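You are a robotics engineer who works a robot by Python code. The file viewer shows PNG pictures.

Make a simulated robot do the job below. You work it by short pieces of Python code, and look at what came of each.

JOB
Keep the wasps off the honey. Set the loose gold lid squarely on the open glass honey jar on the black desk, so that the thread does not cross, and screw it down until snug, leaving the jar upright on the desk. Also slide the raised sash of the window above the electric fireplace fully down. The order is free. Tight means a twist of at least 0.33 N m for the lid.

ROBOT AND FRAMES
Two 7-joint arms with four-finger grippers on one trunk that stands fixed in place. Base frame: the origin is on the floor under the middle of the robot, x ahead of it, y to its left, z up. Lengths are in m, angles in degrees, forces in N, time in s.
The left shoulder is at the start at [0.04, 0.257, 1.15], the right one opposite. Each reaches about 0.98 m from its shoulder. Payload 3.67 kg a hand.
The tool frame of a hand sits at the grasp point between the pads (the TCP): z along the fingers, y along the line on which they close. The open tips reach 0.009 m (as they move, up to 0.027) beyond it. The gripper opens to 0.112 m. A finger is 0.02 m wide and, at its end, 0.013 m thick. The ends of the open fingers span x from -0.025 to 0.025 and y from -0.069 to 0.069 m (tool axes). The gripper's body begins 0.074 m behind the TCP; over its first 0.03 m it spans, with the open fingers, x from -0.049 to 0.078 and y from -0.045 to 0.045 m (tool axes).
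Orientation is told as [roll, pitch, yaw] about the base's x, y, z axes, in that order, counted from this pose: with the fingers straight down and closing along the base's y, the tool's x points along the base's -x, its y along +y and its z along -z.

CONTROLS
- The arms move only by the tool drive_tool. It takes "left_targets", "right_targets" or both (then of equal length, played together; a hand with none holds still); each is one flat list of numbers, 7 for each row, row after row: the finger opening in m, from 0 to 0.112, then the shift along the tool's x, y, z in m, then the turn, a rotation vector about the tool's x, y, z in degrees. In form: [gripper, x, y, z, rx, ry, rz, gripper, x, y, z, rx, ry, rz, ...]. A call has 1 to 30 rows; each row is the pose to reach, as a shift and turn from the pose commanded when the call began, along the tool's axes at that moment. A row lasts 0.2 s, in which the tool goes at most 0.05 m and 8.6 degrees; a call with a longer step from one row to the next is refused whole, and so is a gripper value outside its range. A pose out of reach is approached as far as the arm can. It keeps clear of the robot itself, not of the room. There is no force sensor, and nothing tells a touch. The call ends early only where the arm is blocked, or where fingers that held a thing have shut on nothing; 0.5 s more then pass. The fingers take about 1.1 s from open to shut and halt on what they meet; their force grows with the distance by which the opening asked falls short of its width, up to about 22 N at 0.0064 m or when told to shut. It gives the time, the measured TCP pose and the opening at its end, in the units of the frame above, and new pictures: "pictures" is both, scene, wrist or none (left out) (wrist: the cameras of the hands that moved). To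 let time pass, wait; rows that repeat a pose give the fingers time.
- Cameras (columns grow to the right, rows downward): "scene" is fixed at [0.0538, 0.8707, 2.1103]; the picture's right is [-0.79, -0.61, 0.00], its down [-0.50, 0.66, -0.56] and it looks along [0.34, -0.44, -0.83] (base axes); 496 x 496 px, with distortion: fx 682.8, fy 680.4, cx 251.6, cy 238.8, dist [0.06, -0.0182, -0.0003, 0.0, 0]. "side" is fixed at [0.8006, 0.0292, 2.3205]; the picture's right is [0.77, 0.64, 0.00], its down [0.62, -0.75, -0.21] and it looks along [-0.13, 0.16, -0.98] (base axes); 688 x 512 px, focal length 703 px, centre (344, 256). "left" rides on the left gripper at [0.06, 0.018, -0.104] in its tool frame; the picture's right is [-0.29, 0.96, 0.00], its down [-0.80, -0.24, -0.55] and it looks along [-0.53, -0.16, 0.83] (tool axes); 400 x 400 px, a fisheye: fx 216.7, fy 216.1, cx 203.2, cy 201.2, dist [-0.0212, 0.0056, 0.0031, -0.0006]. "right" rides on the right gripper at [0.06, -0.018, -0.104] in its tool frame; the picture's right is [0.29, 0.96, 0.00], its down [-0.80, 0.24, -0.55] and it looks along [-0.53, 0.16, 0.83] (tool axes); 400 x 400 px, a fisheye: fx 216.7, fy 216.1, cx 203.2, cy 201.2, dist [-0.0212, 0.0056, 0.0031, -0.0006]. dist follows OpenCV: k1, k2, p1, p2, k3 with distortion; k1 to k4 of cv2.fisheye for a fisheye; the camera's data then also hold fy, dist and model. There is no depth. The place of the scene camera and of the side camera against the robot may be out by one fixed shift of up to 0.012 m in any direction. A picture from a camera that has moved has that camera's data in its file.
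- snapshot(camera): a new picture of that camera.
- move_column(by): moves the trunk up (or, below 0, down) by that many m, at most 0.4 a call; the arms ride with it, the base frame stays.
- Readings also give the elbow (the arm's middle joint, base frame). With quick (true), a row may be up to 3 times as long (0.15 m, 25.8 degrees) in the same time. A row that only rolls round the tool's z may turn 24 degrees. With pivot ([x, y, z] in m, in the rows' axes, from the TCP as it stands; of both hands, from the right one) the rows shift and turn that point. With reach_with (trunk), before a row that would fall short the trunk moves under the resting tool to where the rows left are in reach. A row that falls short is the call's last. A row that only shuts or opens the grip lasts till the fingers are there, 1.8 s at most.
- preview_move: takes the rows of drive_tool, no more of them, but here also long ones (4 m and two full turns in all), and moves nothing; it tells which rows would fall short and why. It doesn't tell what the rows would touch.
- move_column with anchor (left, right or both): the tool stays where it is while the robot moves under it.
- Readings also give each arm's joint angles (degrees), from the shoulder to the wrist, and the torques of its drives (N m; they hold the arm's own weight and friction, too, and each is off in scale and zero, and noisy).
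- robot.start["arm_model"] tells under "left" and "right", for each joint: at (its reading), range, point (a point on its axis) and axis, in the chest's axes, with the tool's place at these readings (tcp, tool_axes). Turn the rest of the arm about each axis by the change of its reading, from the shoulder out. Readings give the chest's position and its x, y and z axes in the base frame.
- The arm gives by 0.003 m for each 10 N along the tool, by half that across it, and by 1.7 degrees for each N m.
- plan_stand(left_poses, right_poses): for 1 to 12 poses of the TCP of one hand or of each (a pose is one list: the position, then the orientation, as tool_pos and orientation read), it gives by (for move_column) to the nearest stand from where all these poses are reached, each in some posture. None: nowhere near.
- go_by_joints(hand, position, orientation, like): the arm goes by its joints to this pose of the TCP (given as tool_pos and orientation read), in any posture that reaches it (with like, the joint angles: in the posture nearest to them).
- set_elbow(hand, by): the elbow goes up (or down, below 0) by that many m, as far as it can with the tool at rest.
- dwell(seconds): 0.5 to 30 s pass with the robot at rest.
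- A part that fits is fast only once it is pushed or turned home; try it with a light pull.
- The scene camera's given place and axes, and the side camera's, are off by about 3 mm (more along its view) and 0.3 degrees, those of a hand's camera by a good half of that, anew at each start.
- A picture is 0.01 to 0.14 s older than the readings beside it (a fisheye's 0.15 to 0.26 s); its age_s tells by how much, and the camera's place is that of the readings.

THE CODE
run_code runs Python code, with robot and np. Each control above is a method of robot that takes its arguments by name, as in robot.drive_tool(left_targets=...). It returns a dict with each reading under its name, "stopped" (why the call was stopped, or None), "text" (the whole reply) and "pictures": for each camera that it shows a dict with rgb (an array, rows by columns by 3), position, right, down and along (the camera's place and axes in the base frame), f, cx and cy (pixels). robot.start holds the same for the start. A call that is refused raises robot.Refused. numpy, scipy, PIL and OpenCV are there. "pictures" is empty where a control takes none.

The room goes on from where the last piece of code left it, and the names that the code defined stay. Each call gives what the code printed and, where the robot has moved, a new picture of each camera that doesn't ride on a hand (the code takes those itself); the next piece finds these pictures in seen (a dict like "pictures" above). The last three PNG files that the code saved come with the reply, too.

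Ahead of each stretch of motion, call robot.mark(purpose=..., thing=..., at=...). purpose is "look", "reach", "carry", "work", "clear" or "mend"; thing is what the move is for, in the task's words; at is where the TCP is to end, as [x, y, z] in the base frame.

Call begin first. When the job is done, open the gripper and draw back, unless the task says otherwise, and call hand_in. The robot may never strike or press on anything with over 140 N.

Request:
begin()

```text
The code runs in /workdir/runs/start0.
clock: 0.0
left_tool_pos: [0.4288, 0.3602, 1.0489]
left_orientation: [0.0, 0.0, 0.1]
left_finger_gap: 0.112
left_joint angles: [-9.1, 109.7, 20.9, 123.5, 112.1, -88.2, 38.4]
left_joint torques: [11.4, 13.35, 16.04, -3.65, 0.15, -0.01, 0.0]
left_elbow: [0.0896, 0.5849, 1.2705]
right_tool_pos: [0.5067, -0.0303, 1.0239]
right_orientation: [-0.1, 0.0, 0.0]
right_finger_gap: 0.1122
right_joint angles: [83.2, 26.9, -69.3, 102.4, -92.5, 108.4, -106.0]
right_joint torques: [22.83, -0.3, 12.37, -0.05, -0.02, 0.04, 0.17]
right_elbow: [0.3659, -0.3915, 1.1221]
trunk travel left (down, up): [-0.27, 0.244]
chest position: [0.0048, 0.0021, 1.1496]
chest axes: [[1.0, 0.0002, -0.0041], [-0.0002, 1.0, -0.0014], [0.0041, 0.0014, 1.0]]
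at 0 s; pictures: scene, side
```

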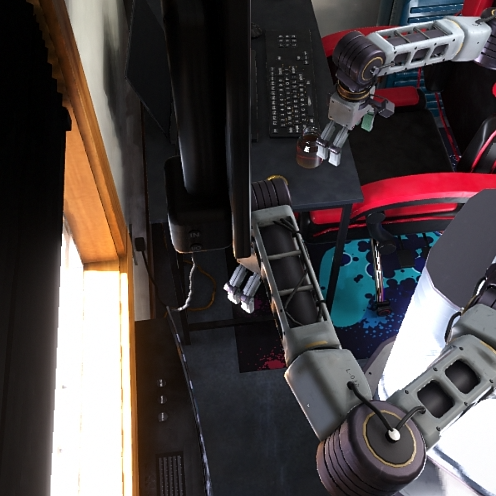

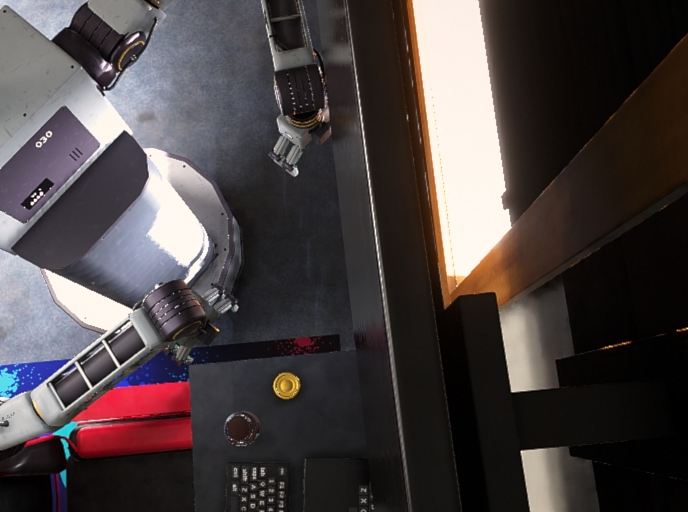

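```python
import json, cv2
from PIL import Image
s=robot.start
print(s.keys())
for k,v in s.items():
    if k not in('pictures','text'): print(k,v)
for c,p in s['pictures'].items():
    print(c,{k:(v if k!='rgb' else v.shape) for k,v in p.items()})
P={}
for c in ['scene','side','left','right']:
    r=robot.snapshot(camera=c); P[c]=r['pictures'][c]
    print(c,{k:(v if k!='rgb' else v.shape) for k,v in P[c].items()})
def save(img,name,sc=2,gamma=1.0):
    im=img.astype(np.float32)/255
    im=(im**gamma*255).astype(np.uint8)
    Image.fromarray(cv2.resize(im,None,fx=sc,fy=sc,interpolation=cv2.INTER_CUBIC)).save(name)
save(P['scene']['rgb'],'a.png',2,0.6); save(P['side']['rgb'],'b.png',2,0.6)
save(np.hstack([P['left']['rgb'],P['right']['rgb']]),'c.png',2,0.7)
```

```text
dict_keys(['stopped', 'text', 'clock', 'left_tool_pos', 'left_orientation', 'left_finger_gap', 'left_joint angles', 'left_joint torques', 'left_elbow', 'right_tool_pos', 'right_orientation', 'right_finger_gap', 'right_joint angles', 'right_joint torques', 'right_elbow', 'trunk travel left (down, up)', 'chest position', 'chest axes', 'pictures', 'arm_model'])
stopped None
clock 0.0
left_tool_pos [0.4288, 0.3602, 1.0489]
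left_orientation [0.0, 0.0, 0.1]
left_finger_gap 0.112
left_joint angles [-9.1, 109.7, 20.9, 123.5, 112.1, -88.2, 38.4]
left_joint torques [11.4, 13.35, 16.04, -3.65, 0.15, -0.01, 0.0]
left_elbow [0.0896, 0.5849, 1.2705]
right_tool_pos [0.5067, -0.0303, 1.0239]
right_orientation [-0.1, 0.0, 0.0]
right_finger_gap 0.1122
right_joint angles [83.2, 26.9, -69.3, 102.4, -92.5, 108.4, -106.0]
right_joint torques [22.83, -0.3, 12.37, -0.05, -0.02, 0.04, 0.17]
right_elbow [0.3659, -0.3915, 1.1221]
trunk travel left (down, up) [-0.27, 0.244]
chest position [0.0048, 0.0021, 1.1496]
chest axes [[1.0, 0.0002, -0.0041], [-0.0002, 1.0, -0.0014], [0.0041, 0.0014, 1.0]]
arm_model {'left': {'at': [-9.1, 109.66, 20.95, 123.49, 112.12, -88.2, 38.4], 'range': [[-66.0, 170.0], [-23.0, 147.0], [-147.0, 147.0], [2.0, 144.0], [-164.0, 164.0], [-115.0, 115.0], [-172.0, 172.0]], 'point': [[0.0353, 0.1795, 0.0013], [0.0353, 0.255, 0.0014], [0.0408, 0.3542, 0.0366], [0.0851, 0.5819, 0.1248], [0.2041, 0.5258, 0.1337], [0.4172, 0.3574, 0.1264], [0.4176, 0.3575, 0.0714]], 'axis': [[0.0, -1.0, -0.0014], [0.988, 0.0002, -0.1542], [-0.0519, -0.9412, -0.3338], [0.2176, 0.3155, -0.9236], [-0.7842, 0.6199, 0.027], [-0.6202, -0.7844, -0.0063], [-0.0074, -0.0022, 1.0]], 'slides': [False, False, False, False, False, False, False], 'tcp': [0.4188, 0.3579, -0.0951], 'tool_axes': [[-1.0, -0.0011, -0.0074], [-0.0011, 1.0, 0.0022], [0.0074, 0.0022, -1.0]]}, 'right': {'at': [83.2, 26.88, -69.34, 102.39, -92.51, 108.37, -106.03], 'range': [[-66.0, 170.0], [-23.0, 147.0], [-147.0, 147.0], [2.0, 144.0], [-164.0, 164.0], [-115.0, 115.0], [-172.0, 172.0]], 'point': [[0.0353, -0.1827, 0.0008], [0.0353, -0.2581, 0.0007], [0.1288, -0.3058, -0.0101], [0.3617, -0.39, -0.0255], [0.4261, -0.2819, 0.014], [0.4966, -0.0342, 0.1005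], [0.497, -0.0341, 0.0455]], 'axis': [[0.0, -1.0, -0.0014], [-0.1143, 0.0014, -0.9934], [0.8861, -0.4519, -0.1026], [-0.0515, -0.3161, 0.9473], [0.2598, 0.9117, 0.3183], [-0.9611, 0.276, -0.0063], [0.007, 0.0015, -1.0]], 'slides': [False, False, False, False, False, False, False], 'tcp': [0.4982, -0.0339, -0.121], 'tool_axes': [[-1.0, 0.0, -0.007], [0.0, 1.0, 0.0015], [0.007, 0.0015, -1.0]]}}
scene {'position': array([0.0538, 0.8707, 2.1103]), 'right': array([-0.7924, -0.6101,  0.    ]), 'down': array([-0.5049,  0.6558, -0.5612]), 'along': array([ 0.3424, -0.4447, -0.8277]), 'f': 682.8, 'cx': 251.6, 'cy': 238.8, 'fy': 680.4, 'dist': array([ 0.06  , -0.0182, -0.0003,  0.    ,  0.    ]), 'model': 'radial', 'age_s': 0.047, 'rgb': (496, 496, 3)}
right {'position': array([ 0.447 , -0.0486,  1.1266]), 'right': array([-0.2879,  0.9576, -0.001 ]), 'down': array([0.7982, 0.2405, 0.5522]), 'along': array([ 0.5291,  0.1582, -0.8337]), 'f': 216.7, 'cx': 203.2, 'cy': 201.2, 'fy': 216.1, 'dist': array([-0.0212,  0.0056,  0.0031, -0.0006]), 'model': 'fisheye', 'age_s': 0.17, 'rgb': (400, 400, 3)}
left {'position': array([0.3678, 0.3796, 1.1518]), 'right': array([ 0.2868,  0.958 , -0.001 ]), 'down': array([ 0.7981, -0.2383,  0.5534]), 'along': array([ 0.5299, -0.1595, -0.8329]), 'f': 216.7, 'cx': 203.2, 'cy': 201.2, 'fy': 216.1, 'dist': array([-0.0212,  0.0056,  0.0031, -0.0006]), 'model': 'fisheye', 'age_s': 0.166, 'rgb': (400, 400, 3)}
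side {'position': array([0.8006, 0.0292, 2.3205]), 'right': array([0.7714, 0.6364, 0.    ]), 'down': array([ 0.6219, -0.7538, -0.212 ]), 'along': array([-0.1349,  0.1636, -0.9773]), 'f': 703.4, 'cx': 344.0, 'cy': 256.0, 'age_s': 0.064, 'rgb': (512, 688, 3)}
scene {'position': array([0.0538, 0.8707, 2.1103]), 'right': array([-0.7924, -0.6101,  0.    ]), 'down': array([-0.5049,  0.6558, -0.5612]), 'along': array([ 0.3424, -0.4447, -0.8277]), 'f': 682.8, 'cx': 251.6, 'cy': 238.8, 'fy': 680.4, 'dist': array([ 0.06  , -0.0182, -0.0003,  0.    ,  0.    ]), 'model': 'radial', 'age_s': 0.047, 'rgb': (496, 496, 3)}
side {'position': array([0.8006, 0.0292, 2.3205]), 'right': array([0.7714, 0.6364, 0.    ]), 'down': array([ 0.6219, -0.7538, -0.212 ]), 'along': array([-0.1349,  0.1636, -0.9773]), 'f': 703.4, 'cx': 344.0, 'cy': 256.0, 'age_s': 0.064, 'rgb': (512, 688, 3)}
left {'position': array([0.3678, 0.3796, 1.1518]), 'right': array([ 0.2868,  0.958 , -0.001 ]), 'down': array([ 0.7981, -0.2383,  0.5534]), 'along': array([ 0.5299, -0.1595, -0.8329]), 'f': 216.7, 'cx': 203.2, 'cy': 201.2, 'fy': 216.1, 'dist': array([-0.0212,  0.0056,  0.0031, -0.0006]), 'model': 'fisheye', 'age_s': 0.166, 'rgb': (400, 400, 3)}
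right {'position': array([ 0.447 , -0.0486,  1.1266]), 'right': array([-0.2879,  0.9576, -0.001 ]), 'down': array([0.7982, 0.2405, 0.5522]), 'along': array([ 0.5291,  0.1582, -0.8337]), 'f': 216.7, 'cx': 203.2, 'cy': 201.2, 'fy': 216.1, 'dist': array([-0.0212,  0.0056,  0.0031, -0.0006]), 'model': 'fisheye', 'age_s': 0.17, 'rgb': (400, 400, 3)}
at 0 s; pictures: a.png, b.png, c.png
```

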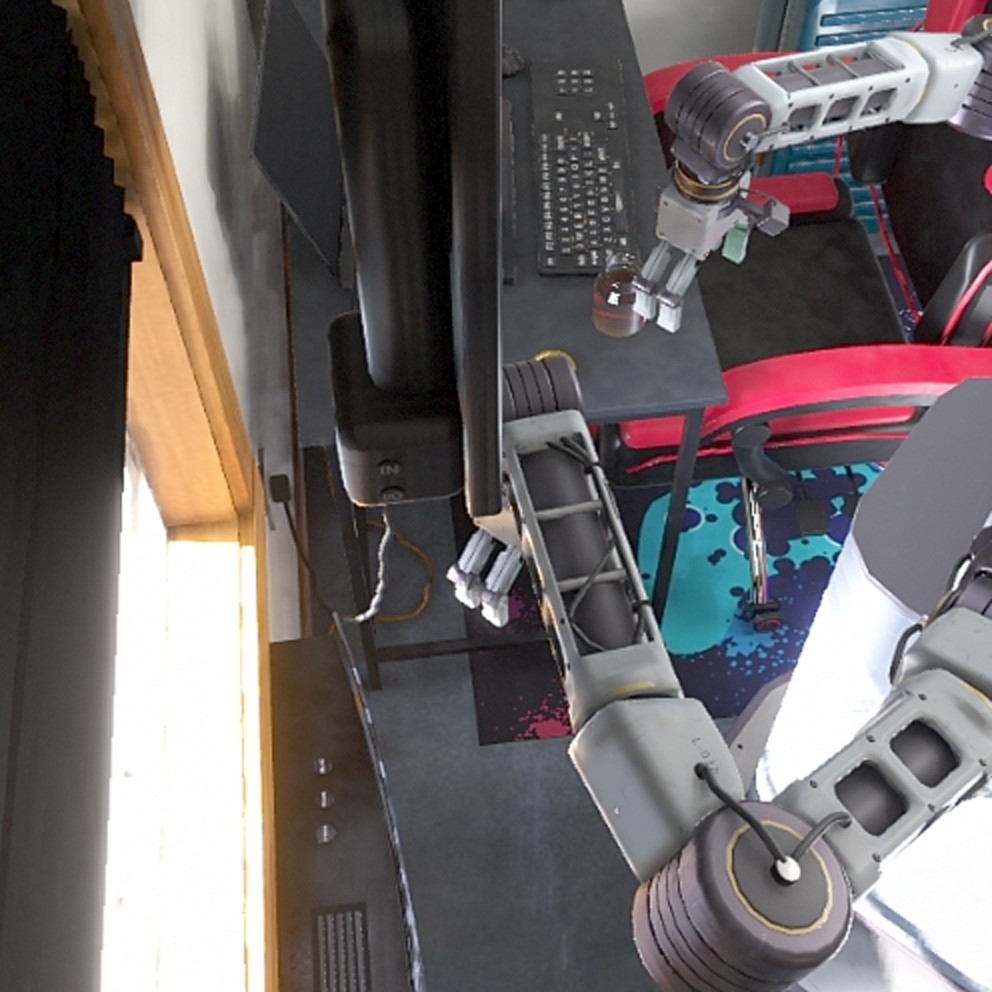

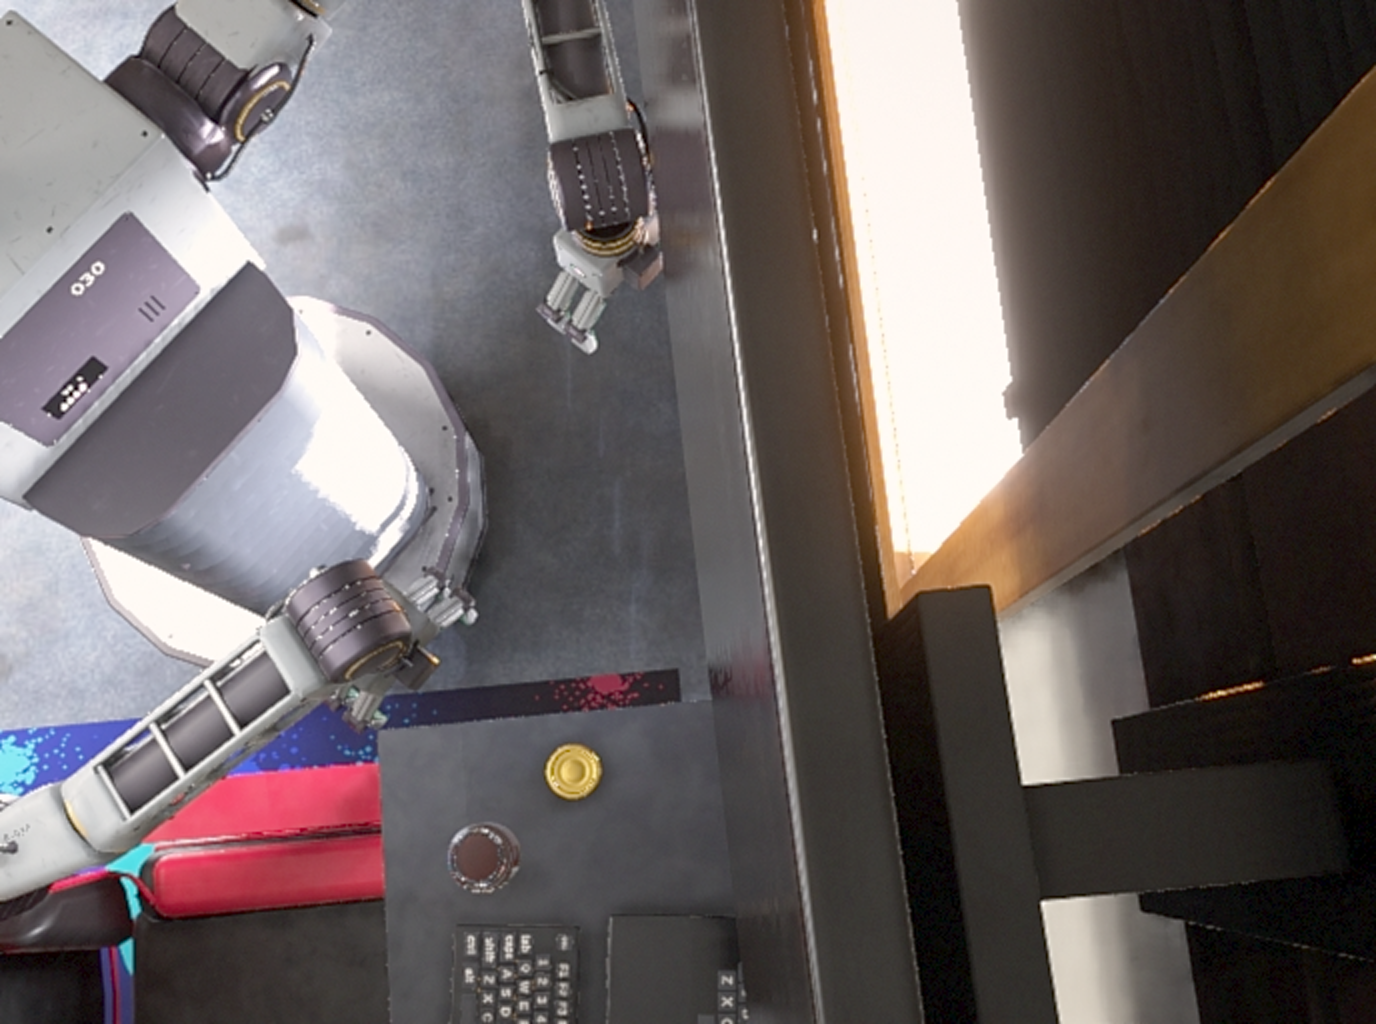

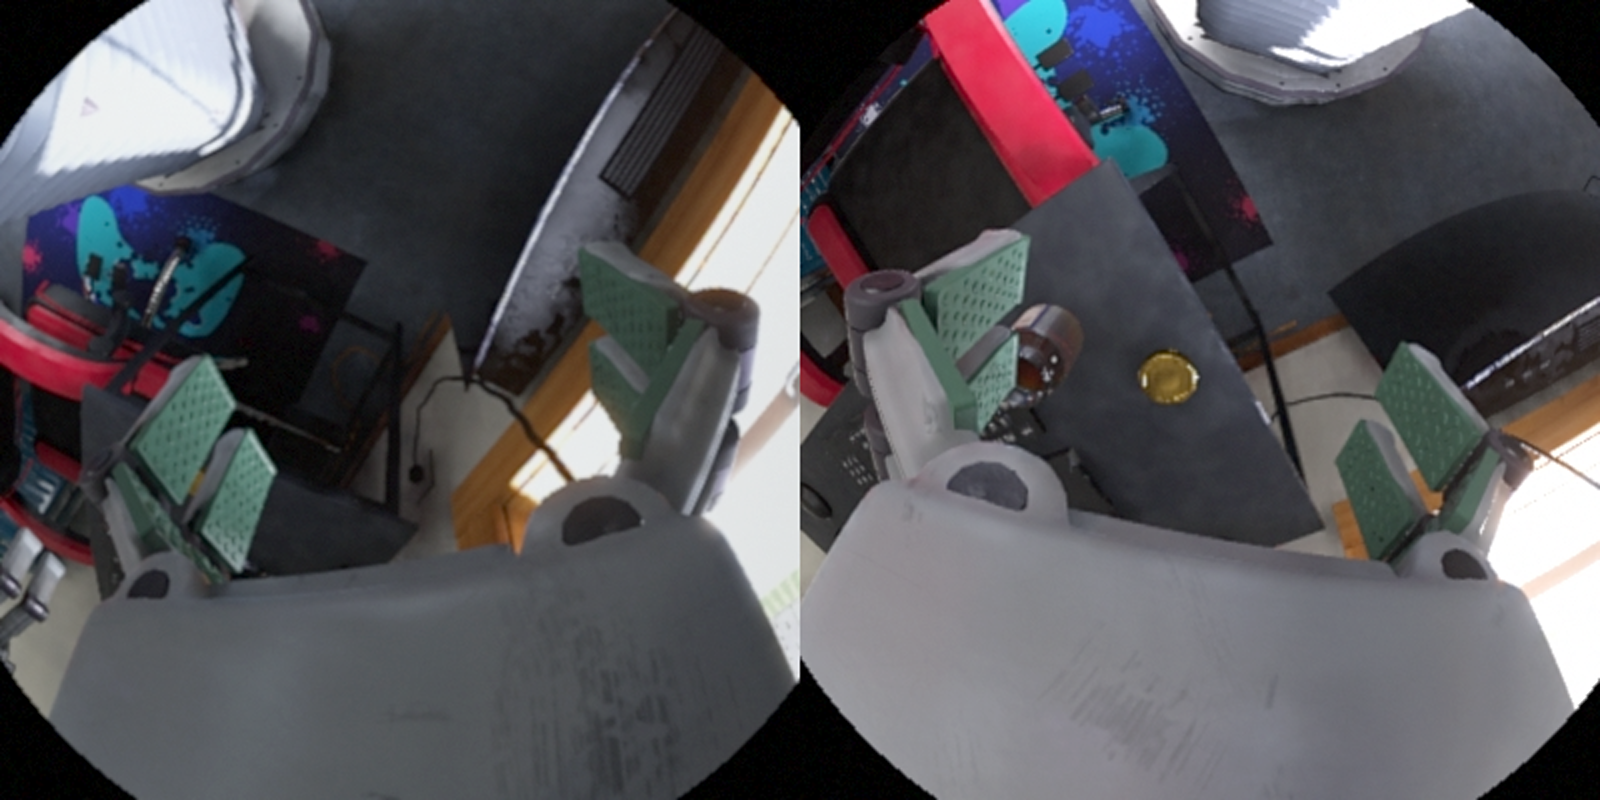

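```python
from scipy.spatial.transform import Rotation as Rot
np.set_printoptions(precision=4,suppress=True)
def Kof(p): return np.array([[p['f'],0,p['cx']],[0,p.get('fy',p['f']),p['cy']],[0,0,1.]])
def Rof(p): return np.array([p['right'],p['down'],p['along']],float)
def ray(p,uv):
    uv=np.array(uv,float).reshape(-1,1,2); K=Kof(p)
    m=p.get('model')
    if m=='fisheye':
        x=(uv[:,0,0]-K[0,2])/K[0,0]; y=(uv[:,0,1]-K[1,2])/K[1,1]
        td=np.hypot(x,y); k=p['dist']; t=td.copy()
        for i in range(20):
            f=t*(1+k[0]*t**2+k[1]*t**4+k[2]*t**6+k[3]*t**8)-td
            df=1+3*k[0]*t**2+5*k[1]*t**4+7*k[2]*t**6+9*k[3]*t**8
            t-=f/df
        sc=np.sin(t)/np.maximum(td,1e-9)
        d=np.stack([x*sc,y*sc,np.cos(t)],1)
    else:
        n=cv2.undistortPoints(uv,K,np.array(p['dist']) if m else None).reshape(-1,2)
        d=np.c_[n,np.ones(len(n))]
    d=d@Rof(p); d/=np.linalg.norm(d,axis=1,keepdims=True)
    return d[0] if len(d)==1 else d
def proj(p,X):
    X=np.array(X,float).reshape(-1,3); c=(X-p['position'])@Rof(p).T; K=Kof(p); m=p.get('model')
    if m=='fisheye':
        r=np.hypot(c[:,0],c[:,1]); t=np.arctan2(r,c[:,2]); k=p['dist']
        td=t*(1+k[0]*t**2+k[1]*t**4+k[2]*t**6+k[3]*t**8)
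        uv=np.stack([K[0,0]*td*c[:,0]/np.maximum(r,1e-12)+K[0,2],K[1,1]*td*c[:,1]/np.maximum(r,1e-12)+K[1,2]],1)
        uv[t>1.7]=-1000
    else:
        uv=cv2.projectPoints(c,np.zeros(3),np.zeros(3),K,np.array(p['dist']) if m else None)[0].reshape(-1,2)
    return uv[0] if len(uv)==1 else uv
def onz(p,uv,z):
    d=ray(p,uv); return p['position']+d*((z-p['position'][2])/d[...,2])[...,None]
def tri(*a):
    A=np.zeros((3,3));b=np.zeros(3)
    for p,uv in a:
        d=ray(p,uv);M=np.eye(3)-np.outer(d,d);A+=M;b+=M@p['position']
    X=np.linalg.solve(A,b)
    return X,[np.round(proj(p,X)-np.array(uv),1) for p,uv in a]
def crop(p,box,name,sc=6,gamma=0.7,pts=None,grid=10):
    img=p['rgb'] if isinstance(p,dict) else p
    x0,y0,x1,y1=box
    im=((img[y0:y1,x0:x1].astype(np.float32)/255)**gamma*255).astype(np.uint8)
    im=cv2.resize(im,None,fx=sc,fy=sc,interpolation=cv2.INTER_CUBIC)
    if grid:
        for x in range(-(-x0//grid)*grid,x1,grid):
            X=int((x-x0+0.5)*sc); cv2.line(im,(X,0),(X,6),(0,255,0),1); 
            if x%(2*grid)==0: cv2.putText(im,str(x),(X-12,18),0,0.4,(0,255,0),1)
        for y in range(-(-y0//grid)*grid,y1,grid):
            Y=int((y-y0+0.5)*sc); cv2.line(im,(0,Y),(6,Y),(0,255,0),1); 
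            if y%(2*grid)==0: cv2.putText(im,str(y),(8,Y+4),0,0.4,(0,255,0),1)
    if pts is not None:
        for u,v in np.array(pts).reshape(-1,2):
            cv2.circle(im,(int((u-x0+0.5)*sc),int((v-y0+0.5)*sc)),1,(0,255,255),-1)
    if name: Image.fromarray(im).save(name)
    return im
P0=dict(P)
print('lid',tri((P['side'],(286.5,385.5)),(P['right'],(184,188))))
print('desk corner',tri((P['side'],(189,364.5)),(P['right'],(156,79)),(P['scene'],(363,199))))
print('window corner',tri((P['side'],(447,310)),(P['scene'],(130,255))))
crop(P['side'],(200,350,320,470),'a.png',8)
crop(P['scene'],(260,100,380,220),'b.png',8)
crop(P['right'],(80,130,220,240),'c.png',8)
```

```text
lid (array([ 0.6715, -0.0179,  0.7403]), [array([-1.1,  1.9]), array([2.3, 0.3])])
desk corner (array([ 0.4721, -0.1206,  0.7528]), [array([-3. ,  0.7]), array([1.7, 0.3]), array([-1.9,  0.1])])
window corner (array([0.8374, 0.3449, 0.721 ]), [array([-2.8,  0.2]), array([-2.7, -0. ])])
at 0 s; pictures: a.png, b.png, c.png
```

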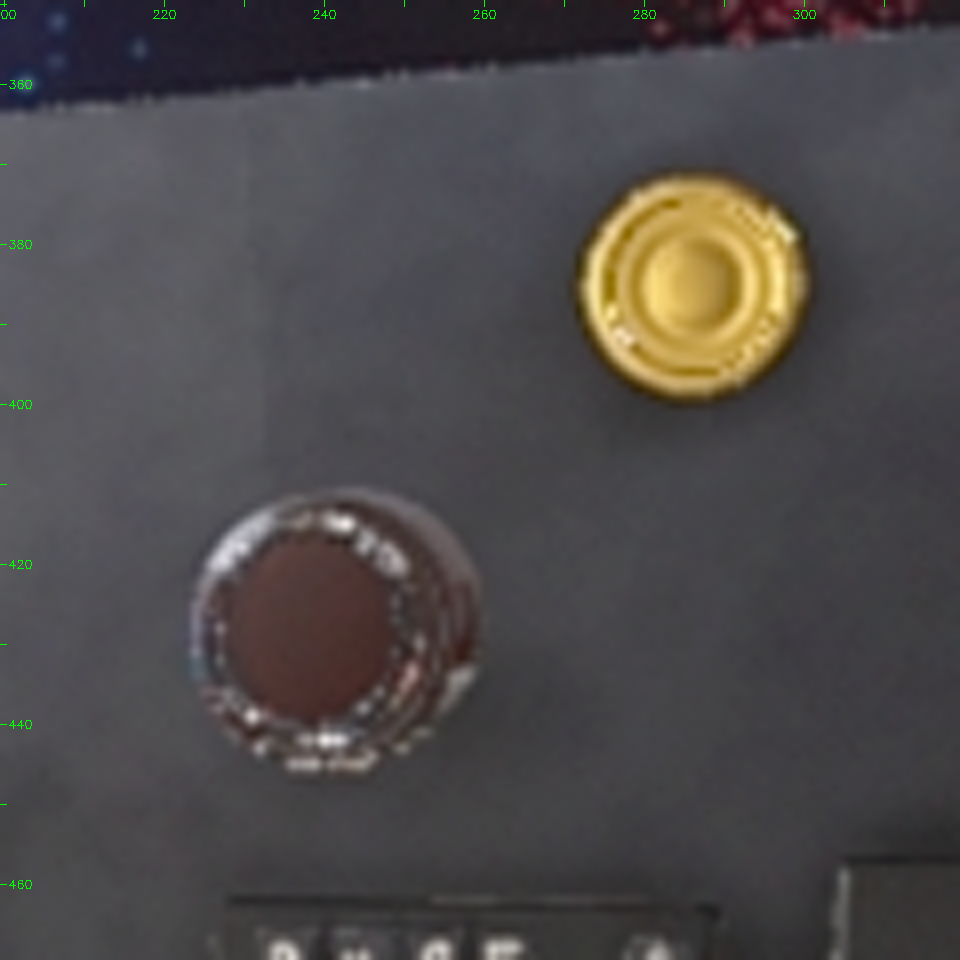

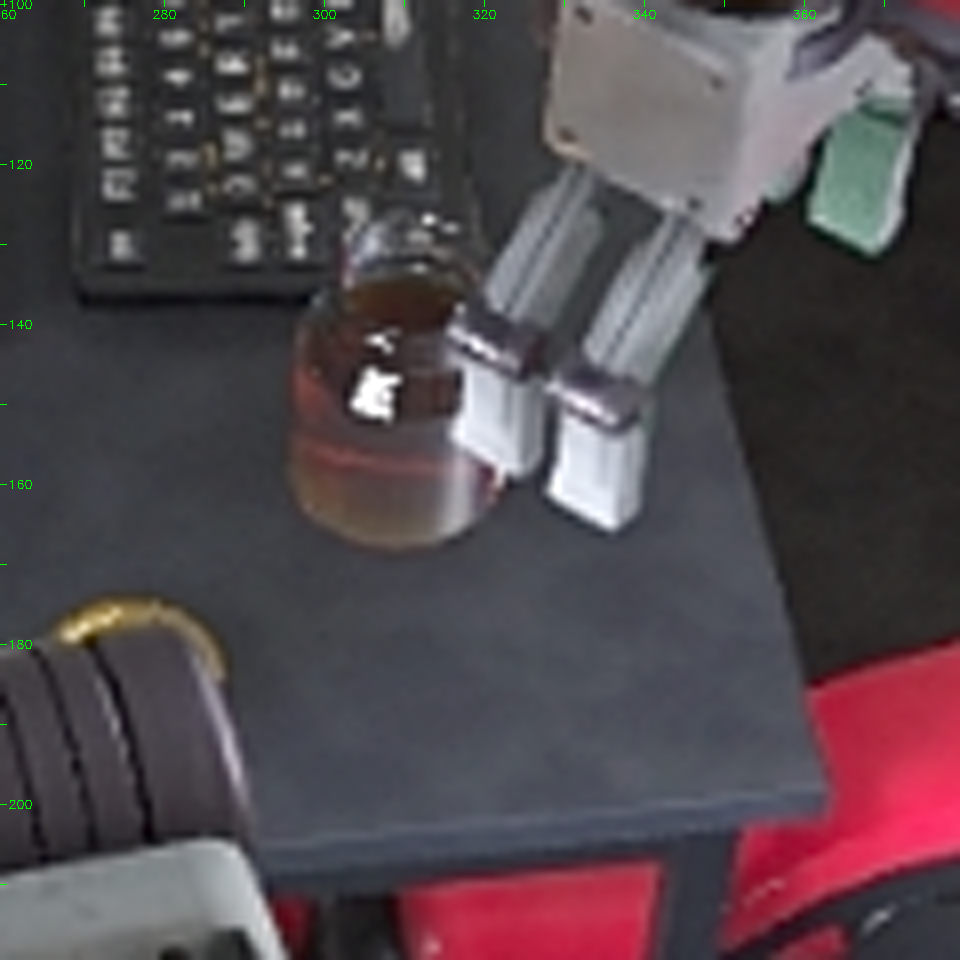

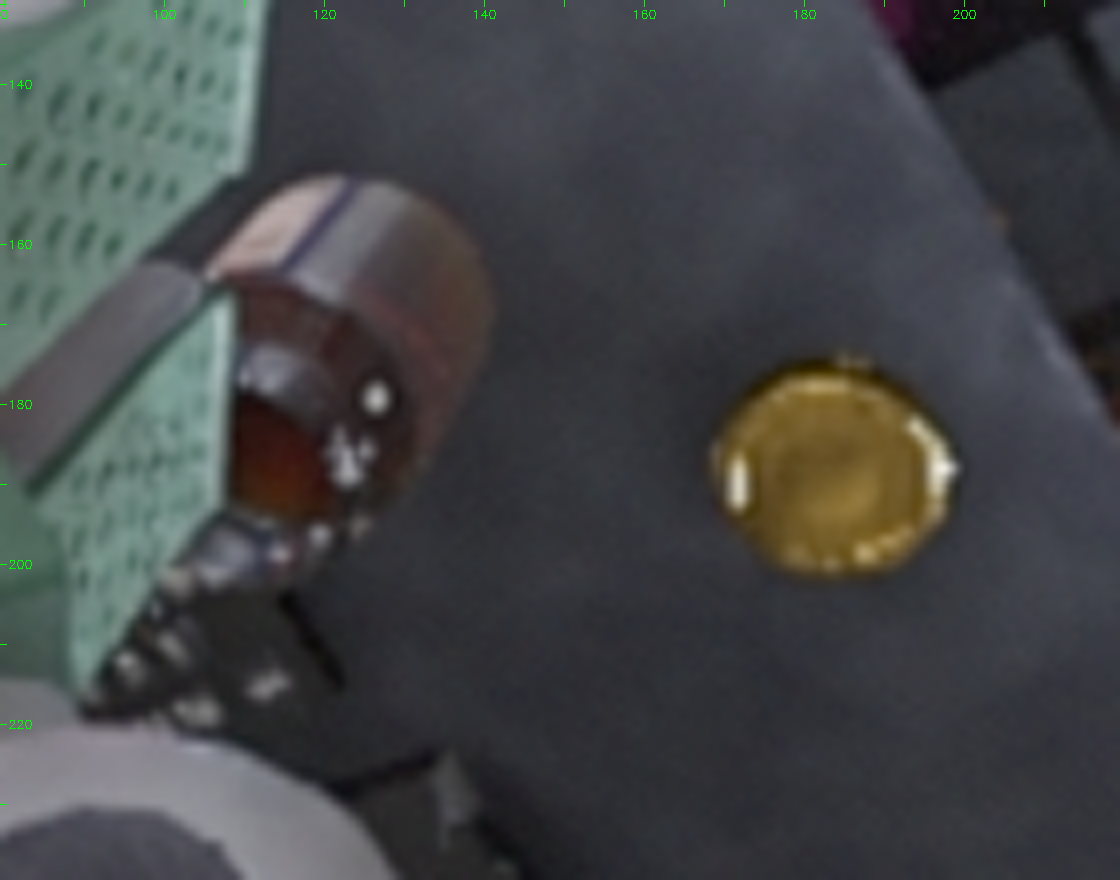

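```python
S=P['side'];C=P['scene'];L=P['left'];Rr=P['right']
def dirang(a,b): d=b-a; return np.degrees(np.arctan2(d[1],d[0]))
a,b=onz(S,(189,364.5),.745),onz(S,(193,510),.745);print(a,b,dirang(b,a))
a,b=onz(S,(189,364.5),.745),onz(S,(354,350),.745);print(a,b,dirang(a,b))
a,b=onz(C,(363,198),.745),onz(C,(311,0),.745);print(a,b,dirang(b,a))
a,b=onz(C,(130,260),.72),onz(C,(137,495),.72);print(a,b,dirang(a,b))
a,b=onz(S,(444,308),.72),onz(S,(407,0),.72);print(a,b,dirang(a,b))
for z in [1.2,1.4,1.6,1.8,2.0]:
    print(z,'tvtop',onz(S,(345,0),z),onz(S,(410,510),z),'tvbot',onz(S,(318,0),z),onz(S,(372,490),z))
crop(C,(0,0,260,300),'a.png',4,0.45,grid=20)
crop(S,(300,0,688,512),'b.png',2,0.4,grid=20)
Image.fromarray(np.hstack([crop(L,(200,0,400,400),None,3,1.5,grid=20),crop(Rr,(200,0,400,400),None,3,1.5,grid=20)])).save('c.png')
```

```text
[ 0.4747 -0.1157  0.745 ] [ 0.6871 -0.3374  0.745 ] 133.78241991859687
[ 0.4747 -0.1157  0.745 ] [0.7366 0.1419 0.745 ] 44.51514125704913
[ 0.4726 -0.1322  0.745 ] [ 1.0252 -0.6966  0.745 ] 134.39583553417583
[0.8229 0.3511 0.72  ] [0.4369 0.7386 0.72  ] 134.8911806177537
[0.834  0.3489 0.72  ] [0.2811 0.9092 0.72  ] 134.61703247698614
1.2 tvtop [0.3523 0.5755 1.2   ] [ 0.9729 -0.0228  1.2   ] tvbot [0.3154 0.5451 1.2   ] [ 0.9104 -0.0369  1.2   ]
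1.4 tvtop [0.4323 0.478  1.4   ] [ 0.9421 -0.0135  1.4   ] tvbot [0.402 0.453 1.4  ] [ 0.8908 -0.0251  1.4   ]
1.6 tvtop [0.5123 0.3805 1.6   ] [ 0.9114 -0.0042  1.6   ] tvbot [0.4886 0.3609 1.6   ] [ 0.8712 -0.0133  1.6   ]
1.8 tvtop [0.5924 0.283  1.8   ] [0.8806 0.0051 1.8   ] tvbot [0.5752 0.2688 1.8   ] [ 0.8516 -0.0015  1.8   ]
2.0 tvtop [0.6724 0.1855 2.    ] [0.8499 0.0143 2.    ] tvbot [0.6618 0.1768 2.    ] [0.832  0.0103 2.    ]
at 0 s; pictures: a.png, b.png, c.png
```

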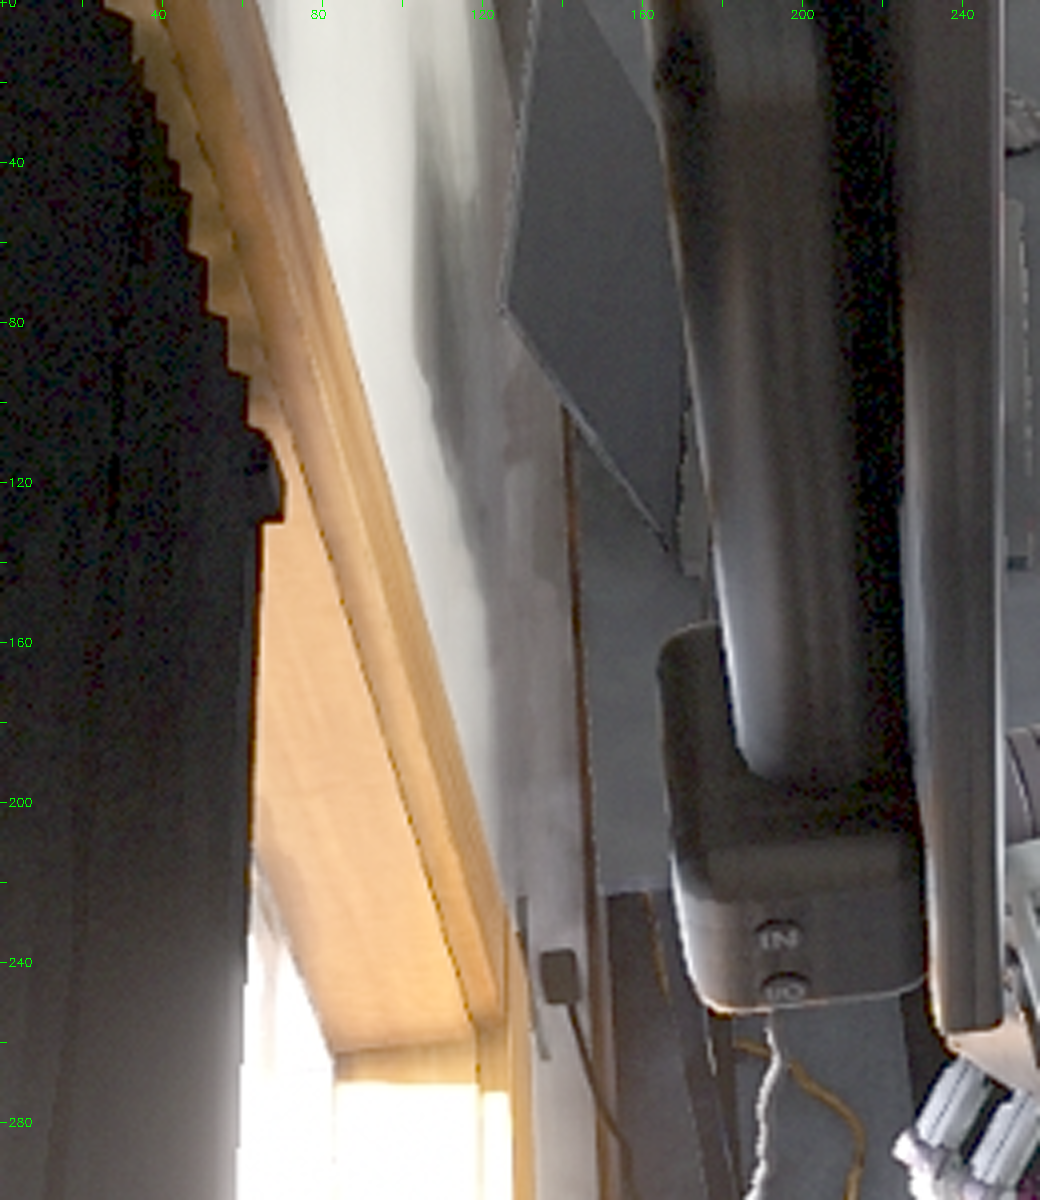

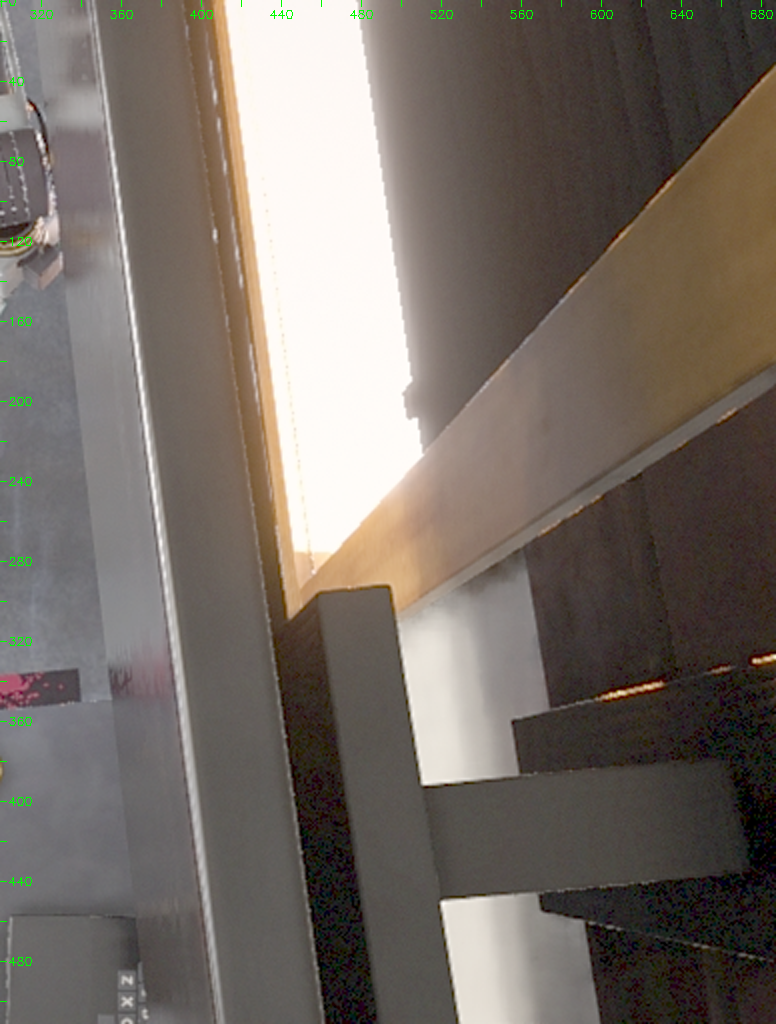

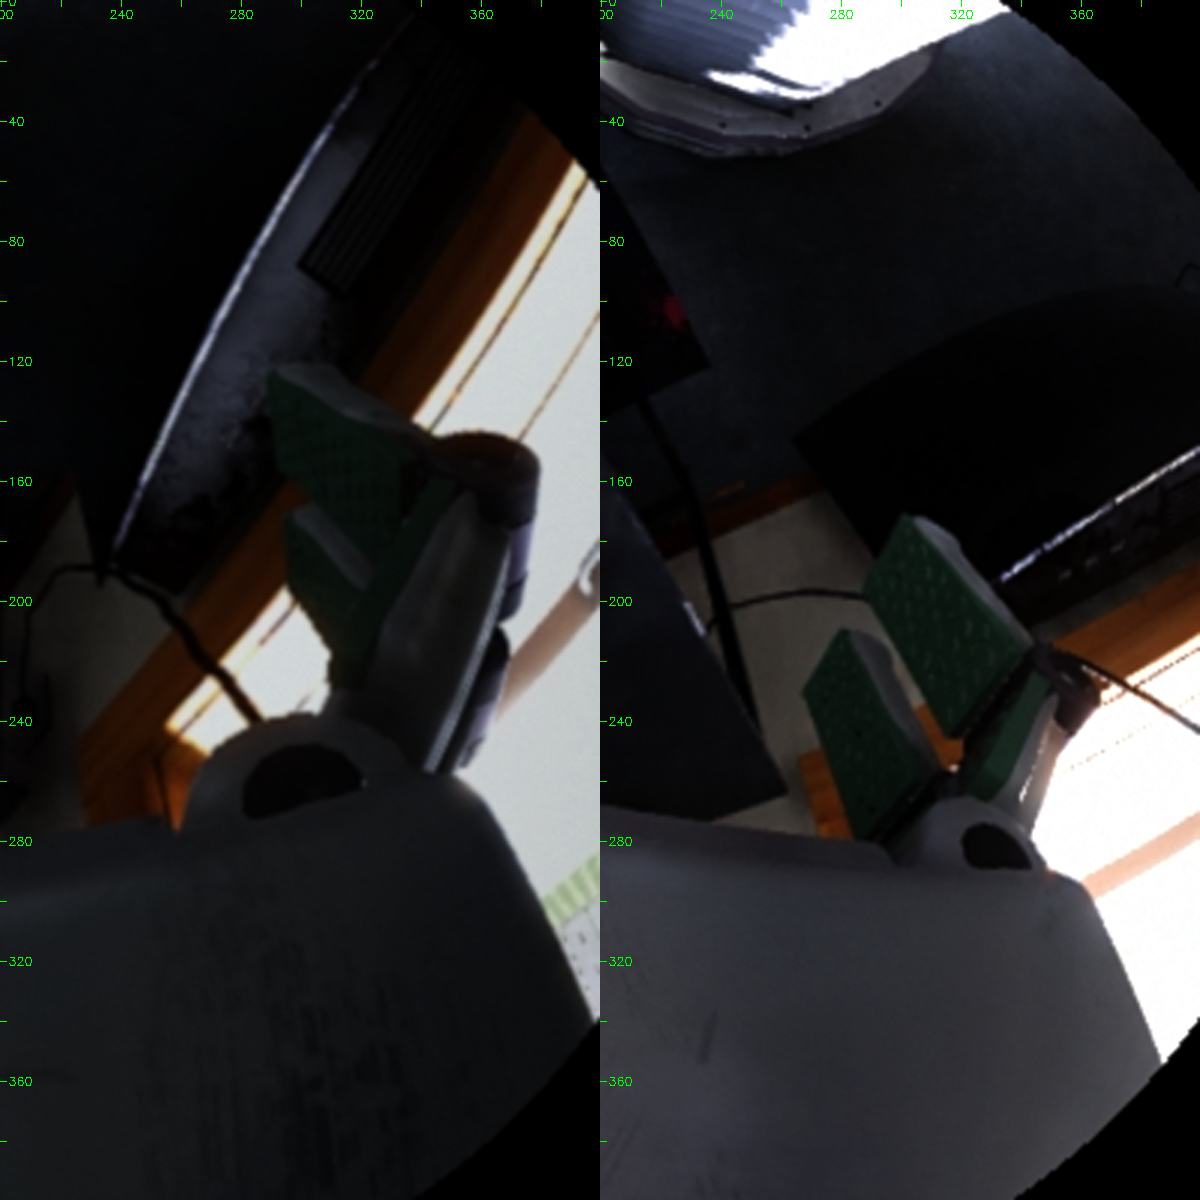

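```python
wa=np.radians(44.5); N=np.array([np.cos(wa),np.sin(wa),0]); T=np.array([-np.sin(wa),np.cos(wa),0]); Z=np.array([0,0,1.])
W=np.array([N,T,Z])
def w(X): return np.array(X)@W.T
def b_(x): return np.array(x)@W
def line_nz(*a):
    A=np.zeros((2,2));bb=np.zeros(2)
    for p,uv in a:
        d=w(ray(p,uv))[[0,2]];d/=np.linalg.norm(d);M=np.eye(2)-np.outer(d,d);A+=M;bb+=M@w(p['position'])[[0,2]]
    return np.linalg.solve(A,bb)
def onn(p,uv,n):
    d=w(ray(p,uv));o=w(p['position']);return o+d*((n-o[0])/d[...,0])[...,None]
for k in P: print(k,w(P[k]['position']))
print('blind bottom',line_nz((S,(490,90)),(C,(60,240))))
print('sill front',line_nz((S,(428,120)),(C,(128,290)),(L,(365,96)),(Rr,(385,224))))
print('rail top',line_nz((L,(385,222)),(Rr,(385,287))))
print('rail bot',line_nz((L,(382,200)),(Rr,(385,277))))
print('tv corner',[w(onz(C,(250,257),z)) for z in (1.3,1.4,1.5,1.6)])
print('tvbot',[ (w(onz(S,(318,0),z)),w(onz(S,(372,490),z))) for z in (1.3,1.5)])
def virt(p,look,up=(0,0,1),fov=90,size=(900,900),gamma=1.0):
    a=np.array(look,float);a/=np.linalg.norm(a);r=np.cross(a,up);r/=np.linalg.norm(r);d=np.cross(a,r)
    f=size[0]/2/np.tan(np.radians(fov/2))
    u,v=np.meshgrid(np.arange(size[0]),np.arange(size[1]))
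    D=a+((u-size[0]/2)/f)[...,None]*r+((v-size[1]/2)/f)[...,None]*d
    uv=proj(p,p['position']+D.reshape(-1,3)).reshape(size[1],size[0],2).astype(np.float32)
    im=cv2.remap(p['rgb'],uv[...,0],uv[...,1],cv2.INTER_CUBIC)
    im=((im/255.)**gamma*255).astype(np.uint8)
    return dict(rgb=im,position=p['position'],right=r,down=d,along=a,f=f,cx=size[0]/2,cy=size[1]/2)
v1=virt(L,N-0.5*Z,fov=110,size=(800,800));v2=virt(Rr,N-0.4*Z+0.3*T,fov=110,size=(800,800))
Image.fromarray(np.hstack([v1['rgb'],v2['rgb']])).save('a.png')
for n in (0.9,0.95,1.0): print(onn(L,(398,190),n))
crop(C,(0,240,260,496),'b.png',4,2.5,grid=20)
```

```text
scene [0.6487 0.5833 2.1103]
side [ 0.5915 -0.5403  2.3205]
left [0.5284 0.013  1.1518]
right [ 0.2848 -0.348   1.1266]
blind bottom [0.6846 1.9685]
sill front [0.841  0.7484]
rail top [0.9876 0.8864]
rail bot [0.9373 0.8731]
tv corner [array([0.5886, 0.0684, 1.3   ]), array([0.596, 0.132, 1.4  ]), array([0.6034, 0.1955, 1.5   ]), array([0.6108, 0.2591, 1.6   ])]
tvbot [(array([0.6056, 0.1045, 1.3   ]), array([ 0.6206, -0.6534,  1.3   ])), (array([ 0.6029, -0.0219,  1.5   ]), array([ 0.6149, -0.6312,  1.5   ]))]
[0.9    0.0648 0.9135]
[0.95   0.0718 0.8815]
[1.     0.0787 0.8494]
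at 0 s; pictures: a.png, b.png
```

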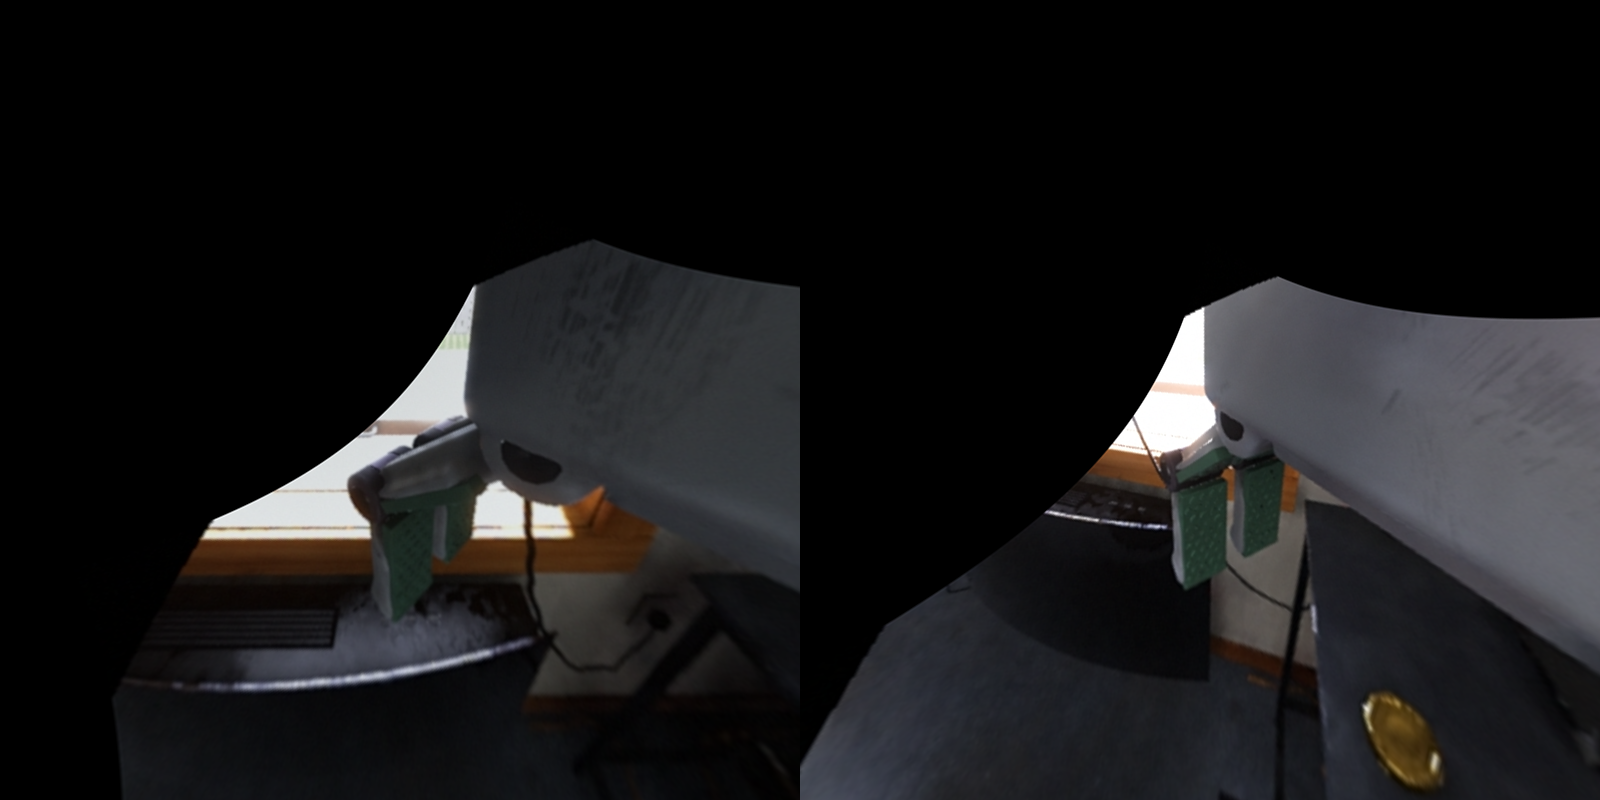

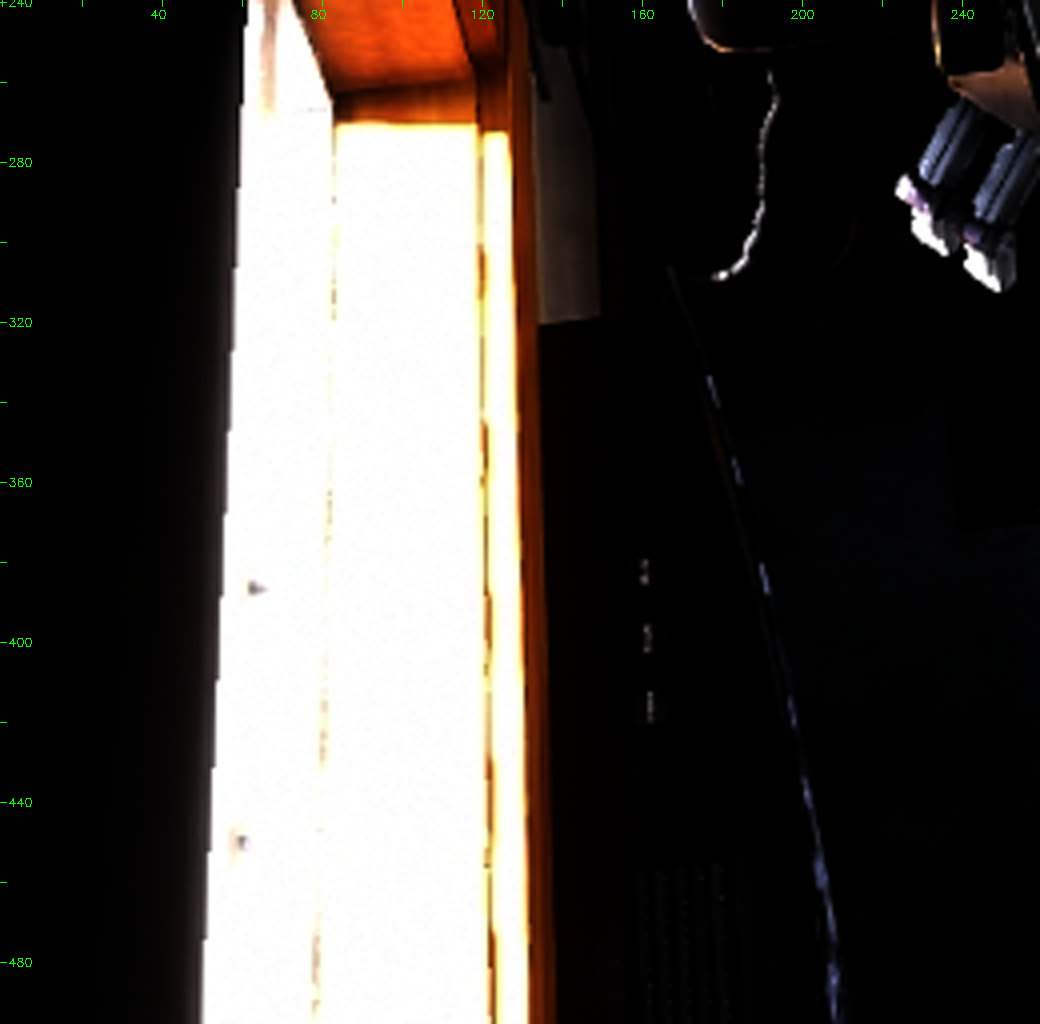

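```python
X,e=tri((C,(63,386.5)),(L,(397,192)));print(w(X),e)
h1=X
print(w(onz(C,(60,450),X[2])))
print('cable bend',[ (w(x),e) for x,e in [tri((C,(183,309)),(L,(241,190)))]])
print('sill lines',line_nz((C,(121,400)),(L,(370,102))),line_nz((C,(81,400)),(L,(385,126))))
print('fireplace vent corner',[ (w(x),e) for x,e in [tri((C,(182,453)),(L,(300,88)))]])
print('window jamb',w(onz(C,(119,257),0.75)),w(onz(C,(83,263),0.75)))
Image.fromarray(np.hstack([crop(L,(340,150,400,260),None,8,2.0),crop(C,(30,365,90,475),None,8,6)])).save('a.png')
# cable as plane intersections
def plane(p,uv1,uv2):
    nn=np.cross(ray(p,uv1),ray(p,uv2));return nn,nn@p['position']
nn,dd=plane(Rr,(355,220),(399,244))
for uv in [(255,202),(270,220),(285,238)]:
    d=ray(L,uv);s_=(dd-nn@L['position'])/(nn@d);X=L['position']+s_*d;print(w(X),proj(C,X))
print('jar',w(onz(S,(243,426),.745)),onz(S,(243,426),.745))
```

```text
[0.9356 0.0603 0.8957] [array([1.4, 2.7]), array([-0.3,  2.9])]
[0.939  0.173  0.8957]
cable bend [(array([ 0.7129, -0.1554,  0.756 ]), [array([0.3, 0.9]), array([-0.2,  1. ])])]
sill lines [0.8543 0.7477] [0.9356 0.7495]
fireplace vent corner [(array([0.7446, 0.1197, 0.6219]), [array([-0.3, -0.2]), array([-0.1, -0.3])])]
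window jamb [ 0.8546 -0.3183  0.75  ] [ 0.938  -0.3116  0.75  ]
[ 0.7039 -0.1221  0.8488] [184.9825 302.4255]
[ 0.6874 -0.0953  0.9381] [190.6301 291.4861]
[ 0.6774 -0.0783  0.9939] [194.3862 284.0428]
jar [ 0.3692 -0.5581  0.745 ] [ 0.6545 -0.1392  0.745 ]
at 0 s; pictures: a.png
```

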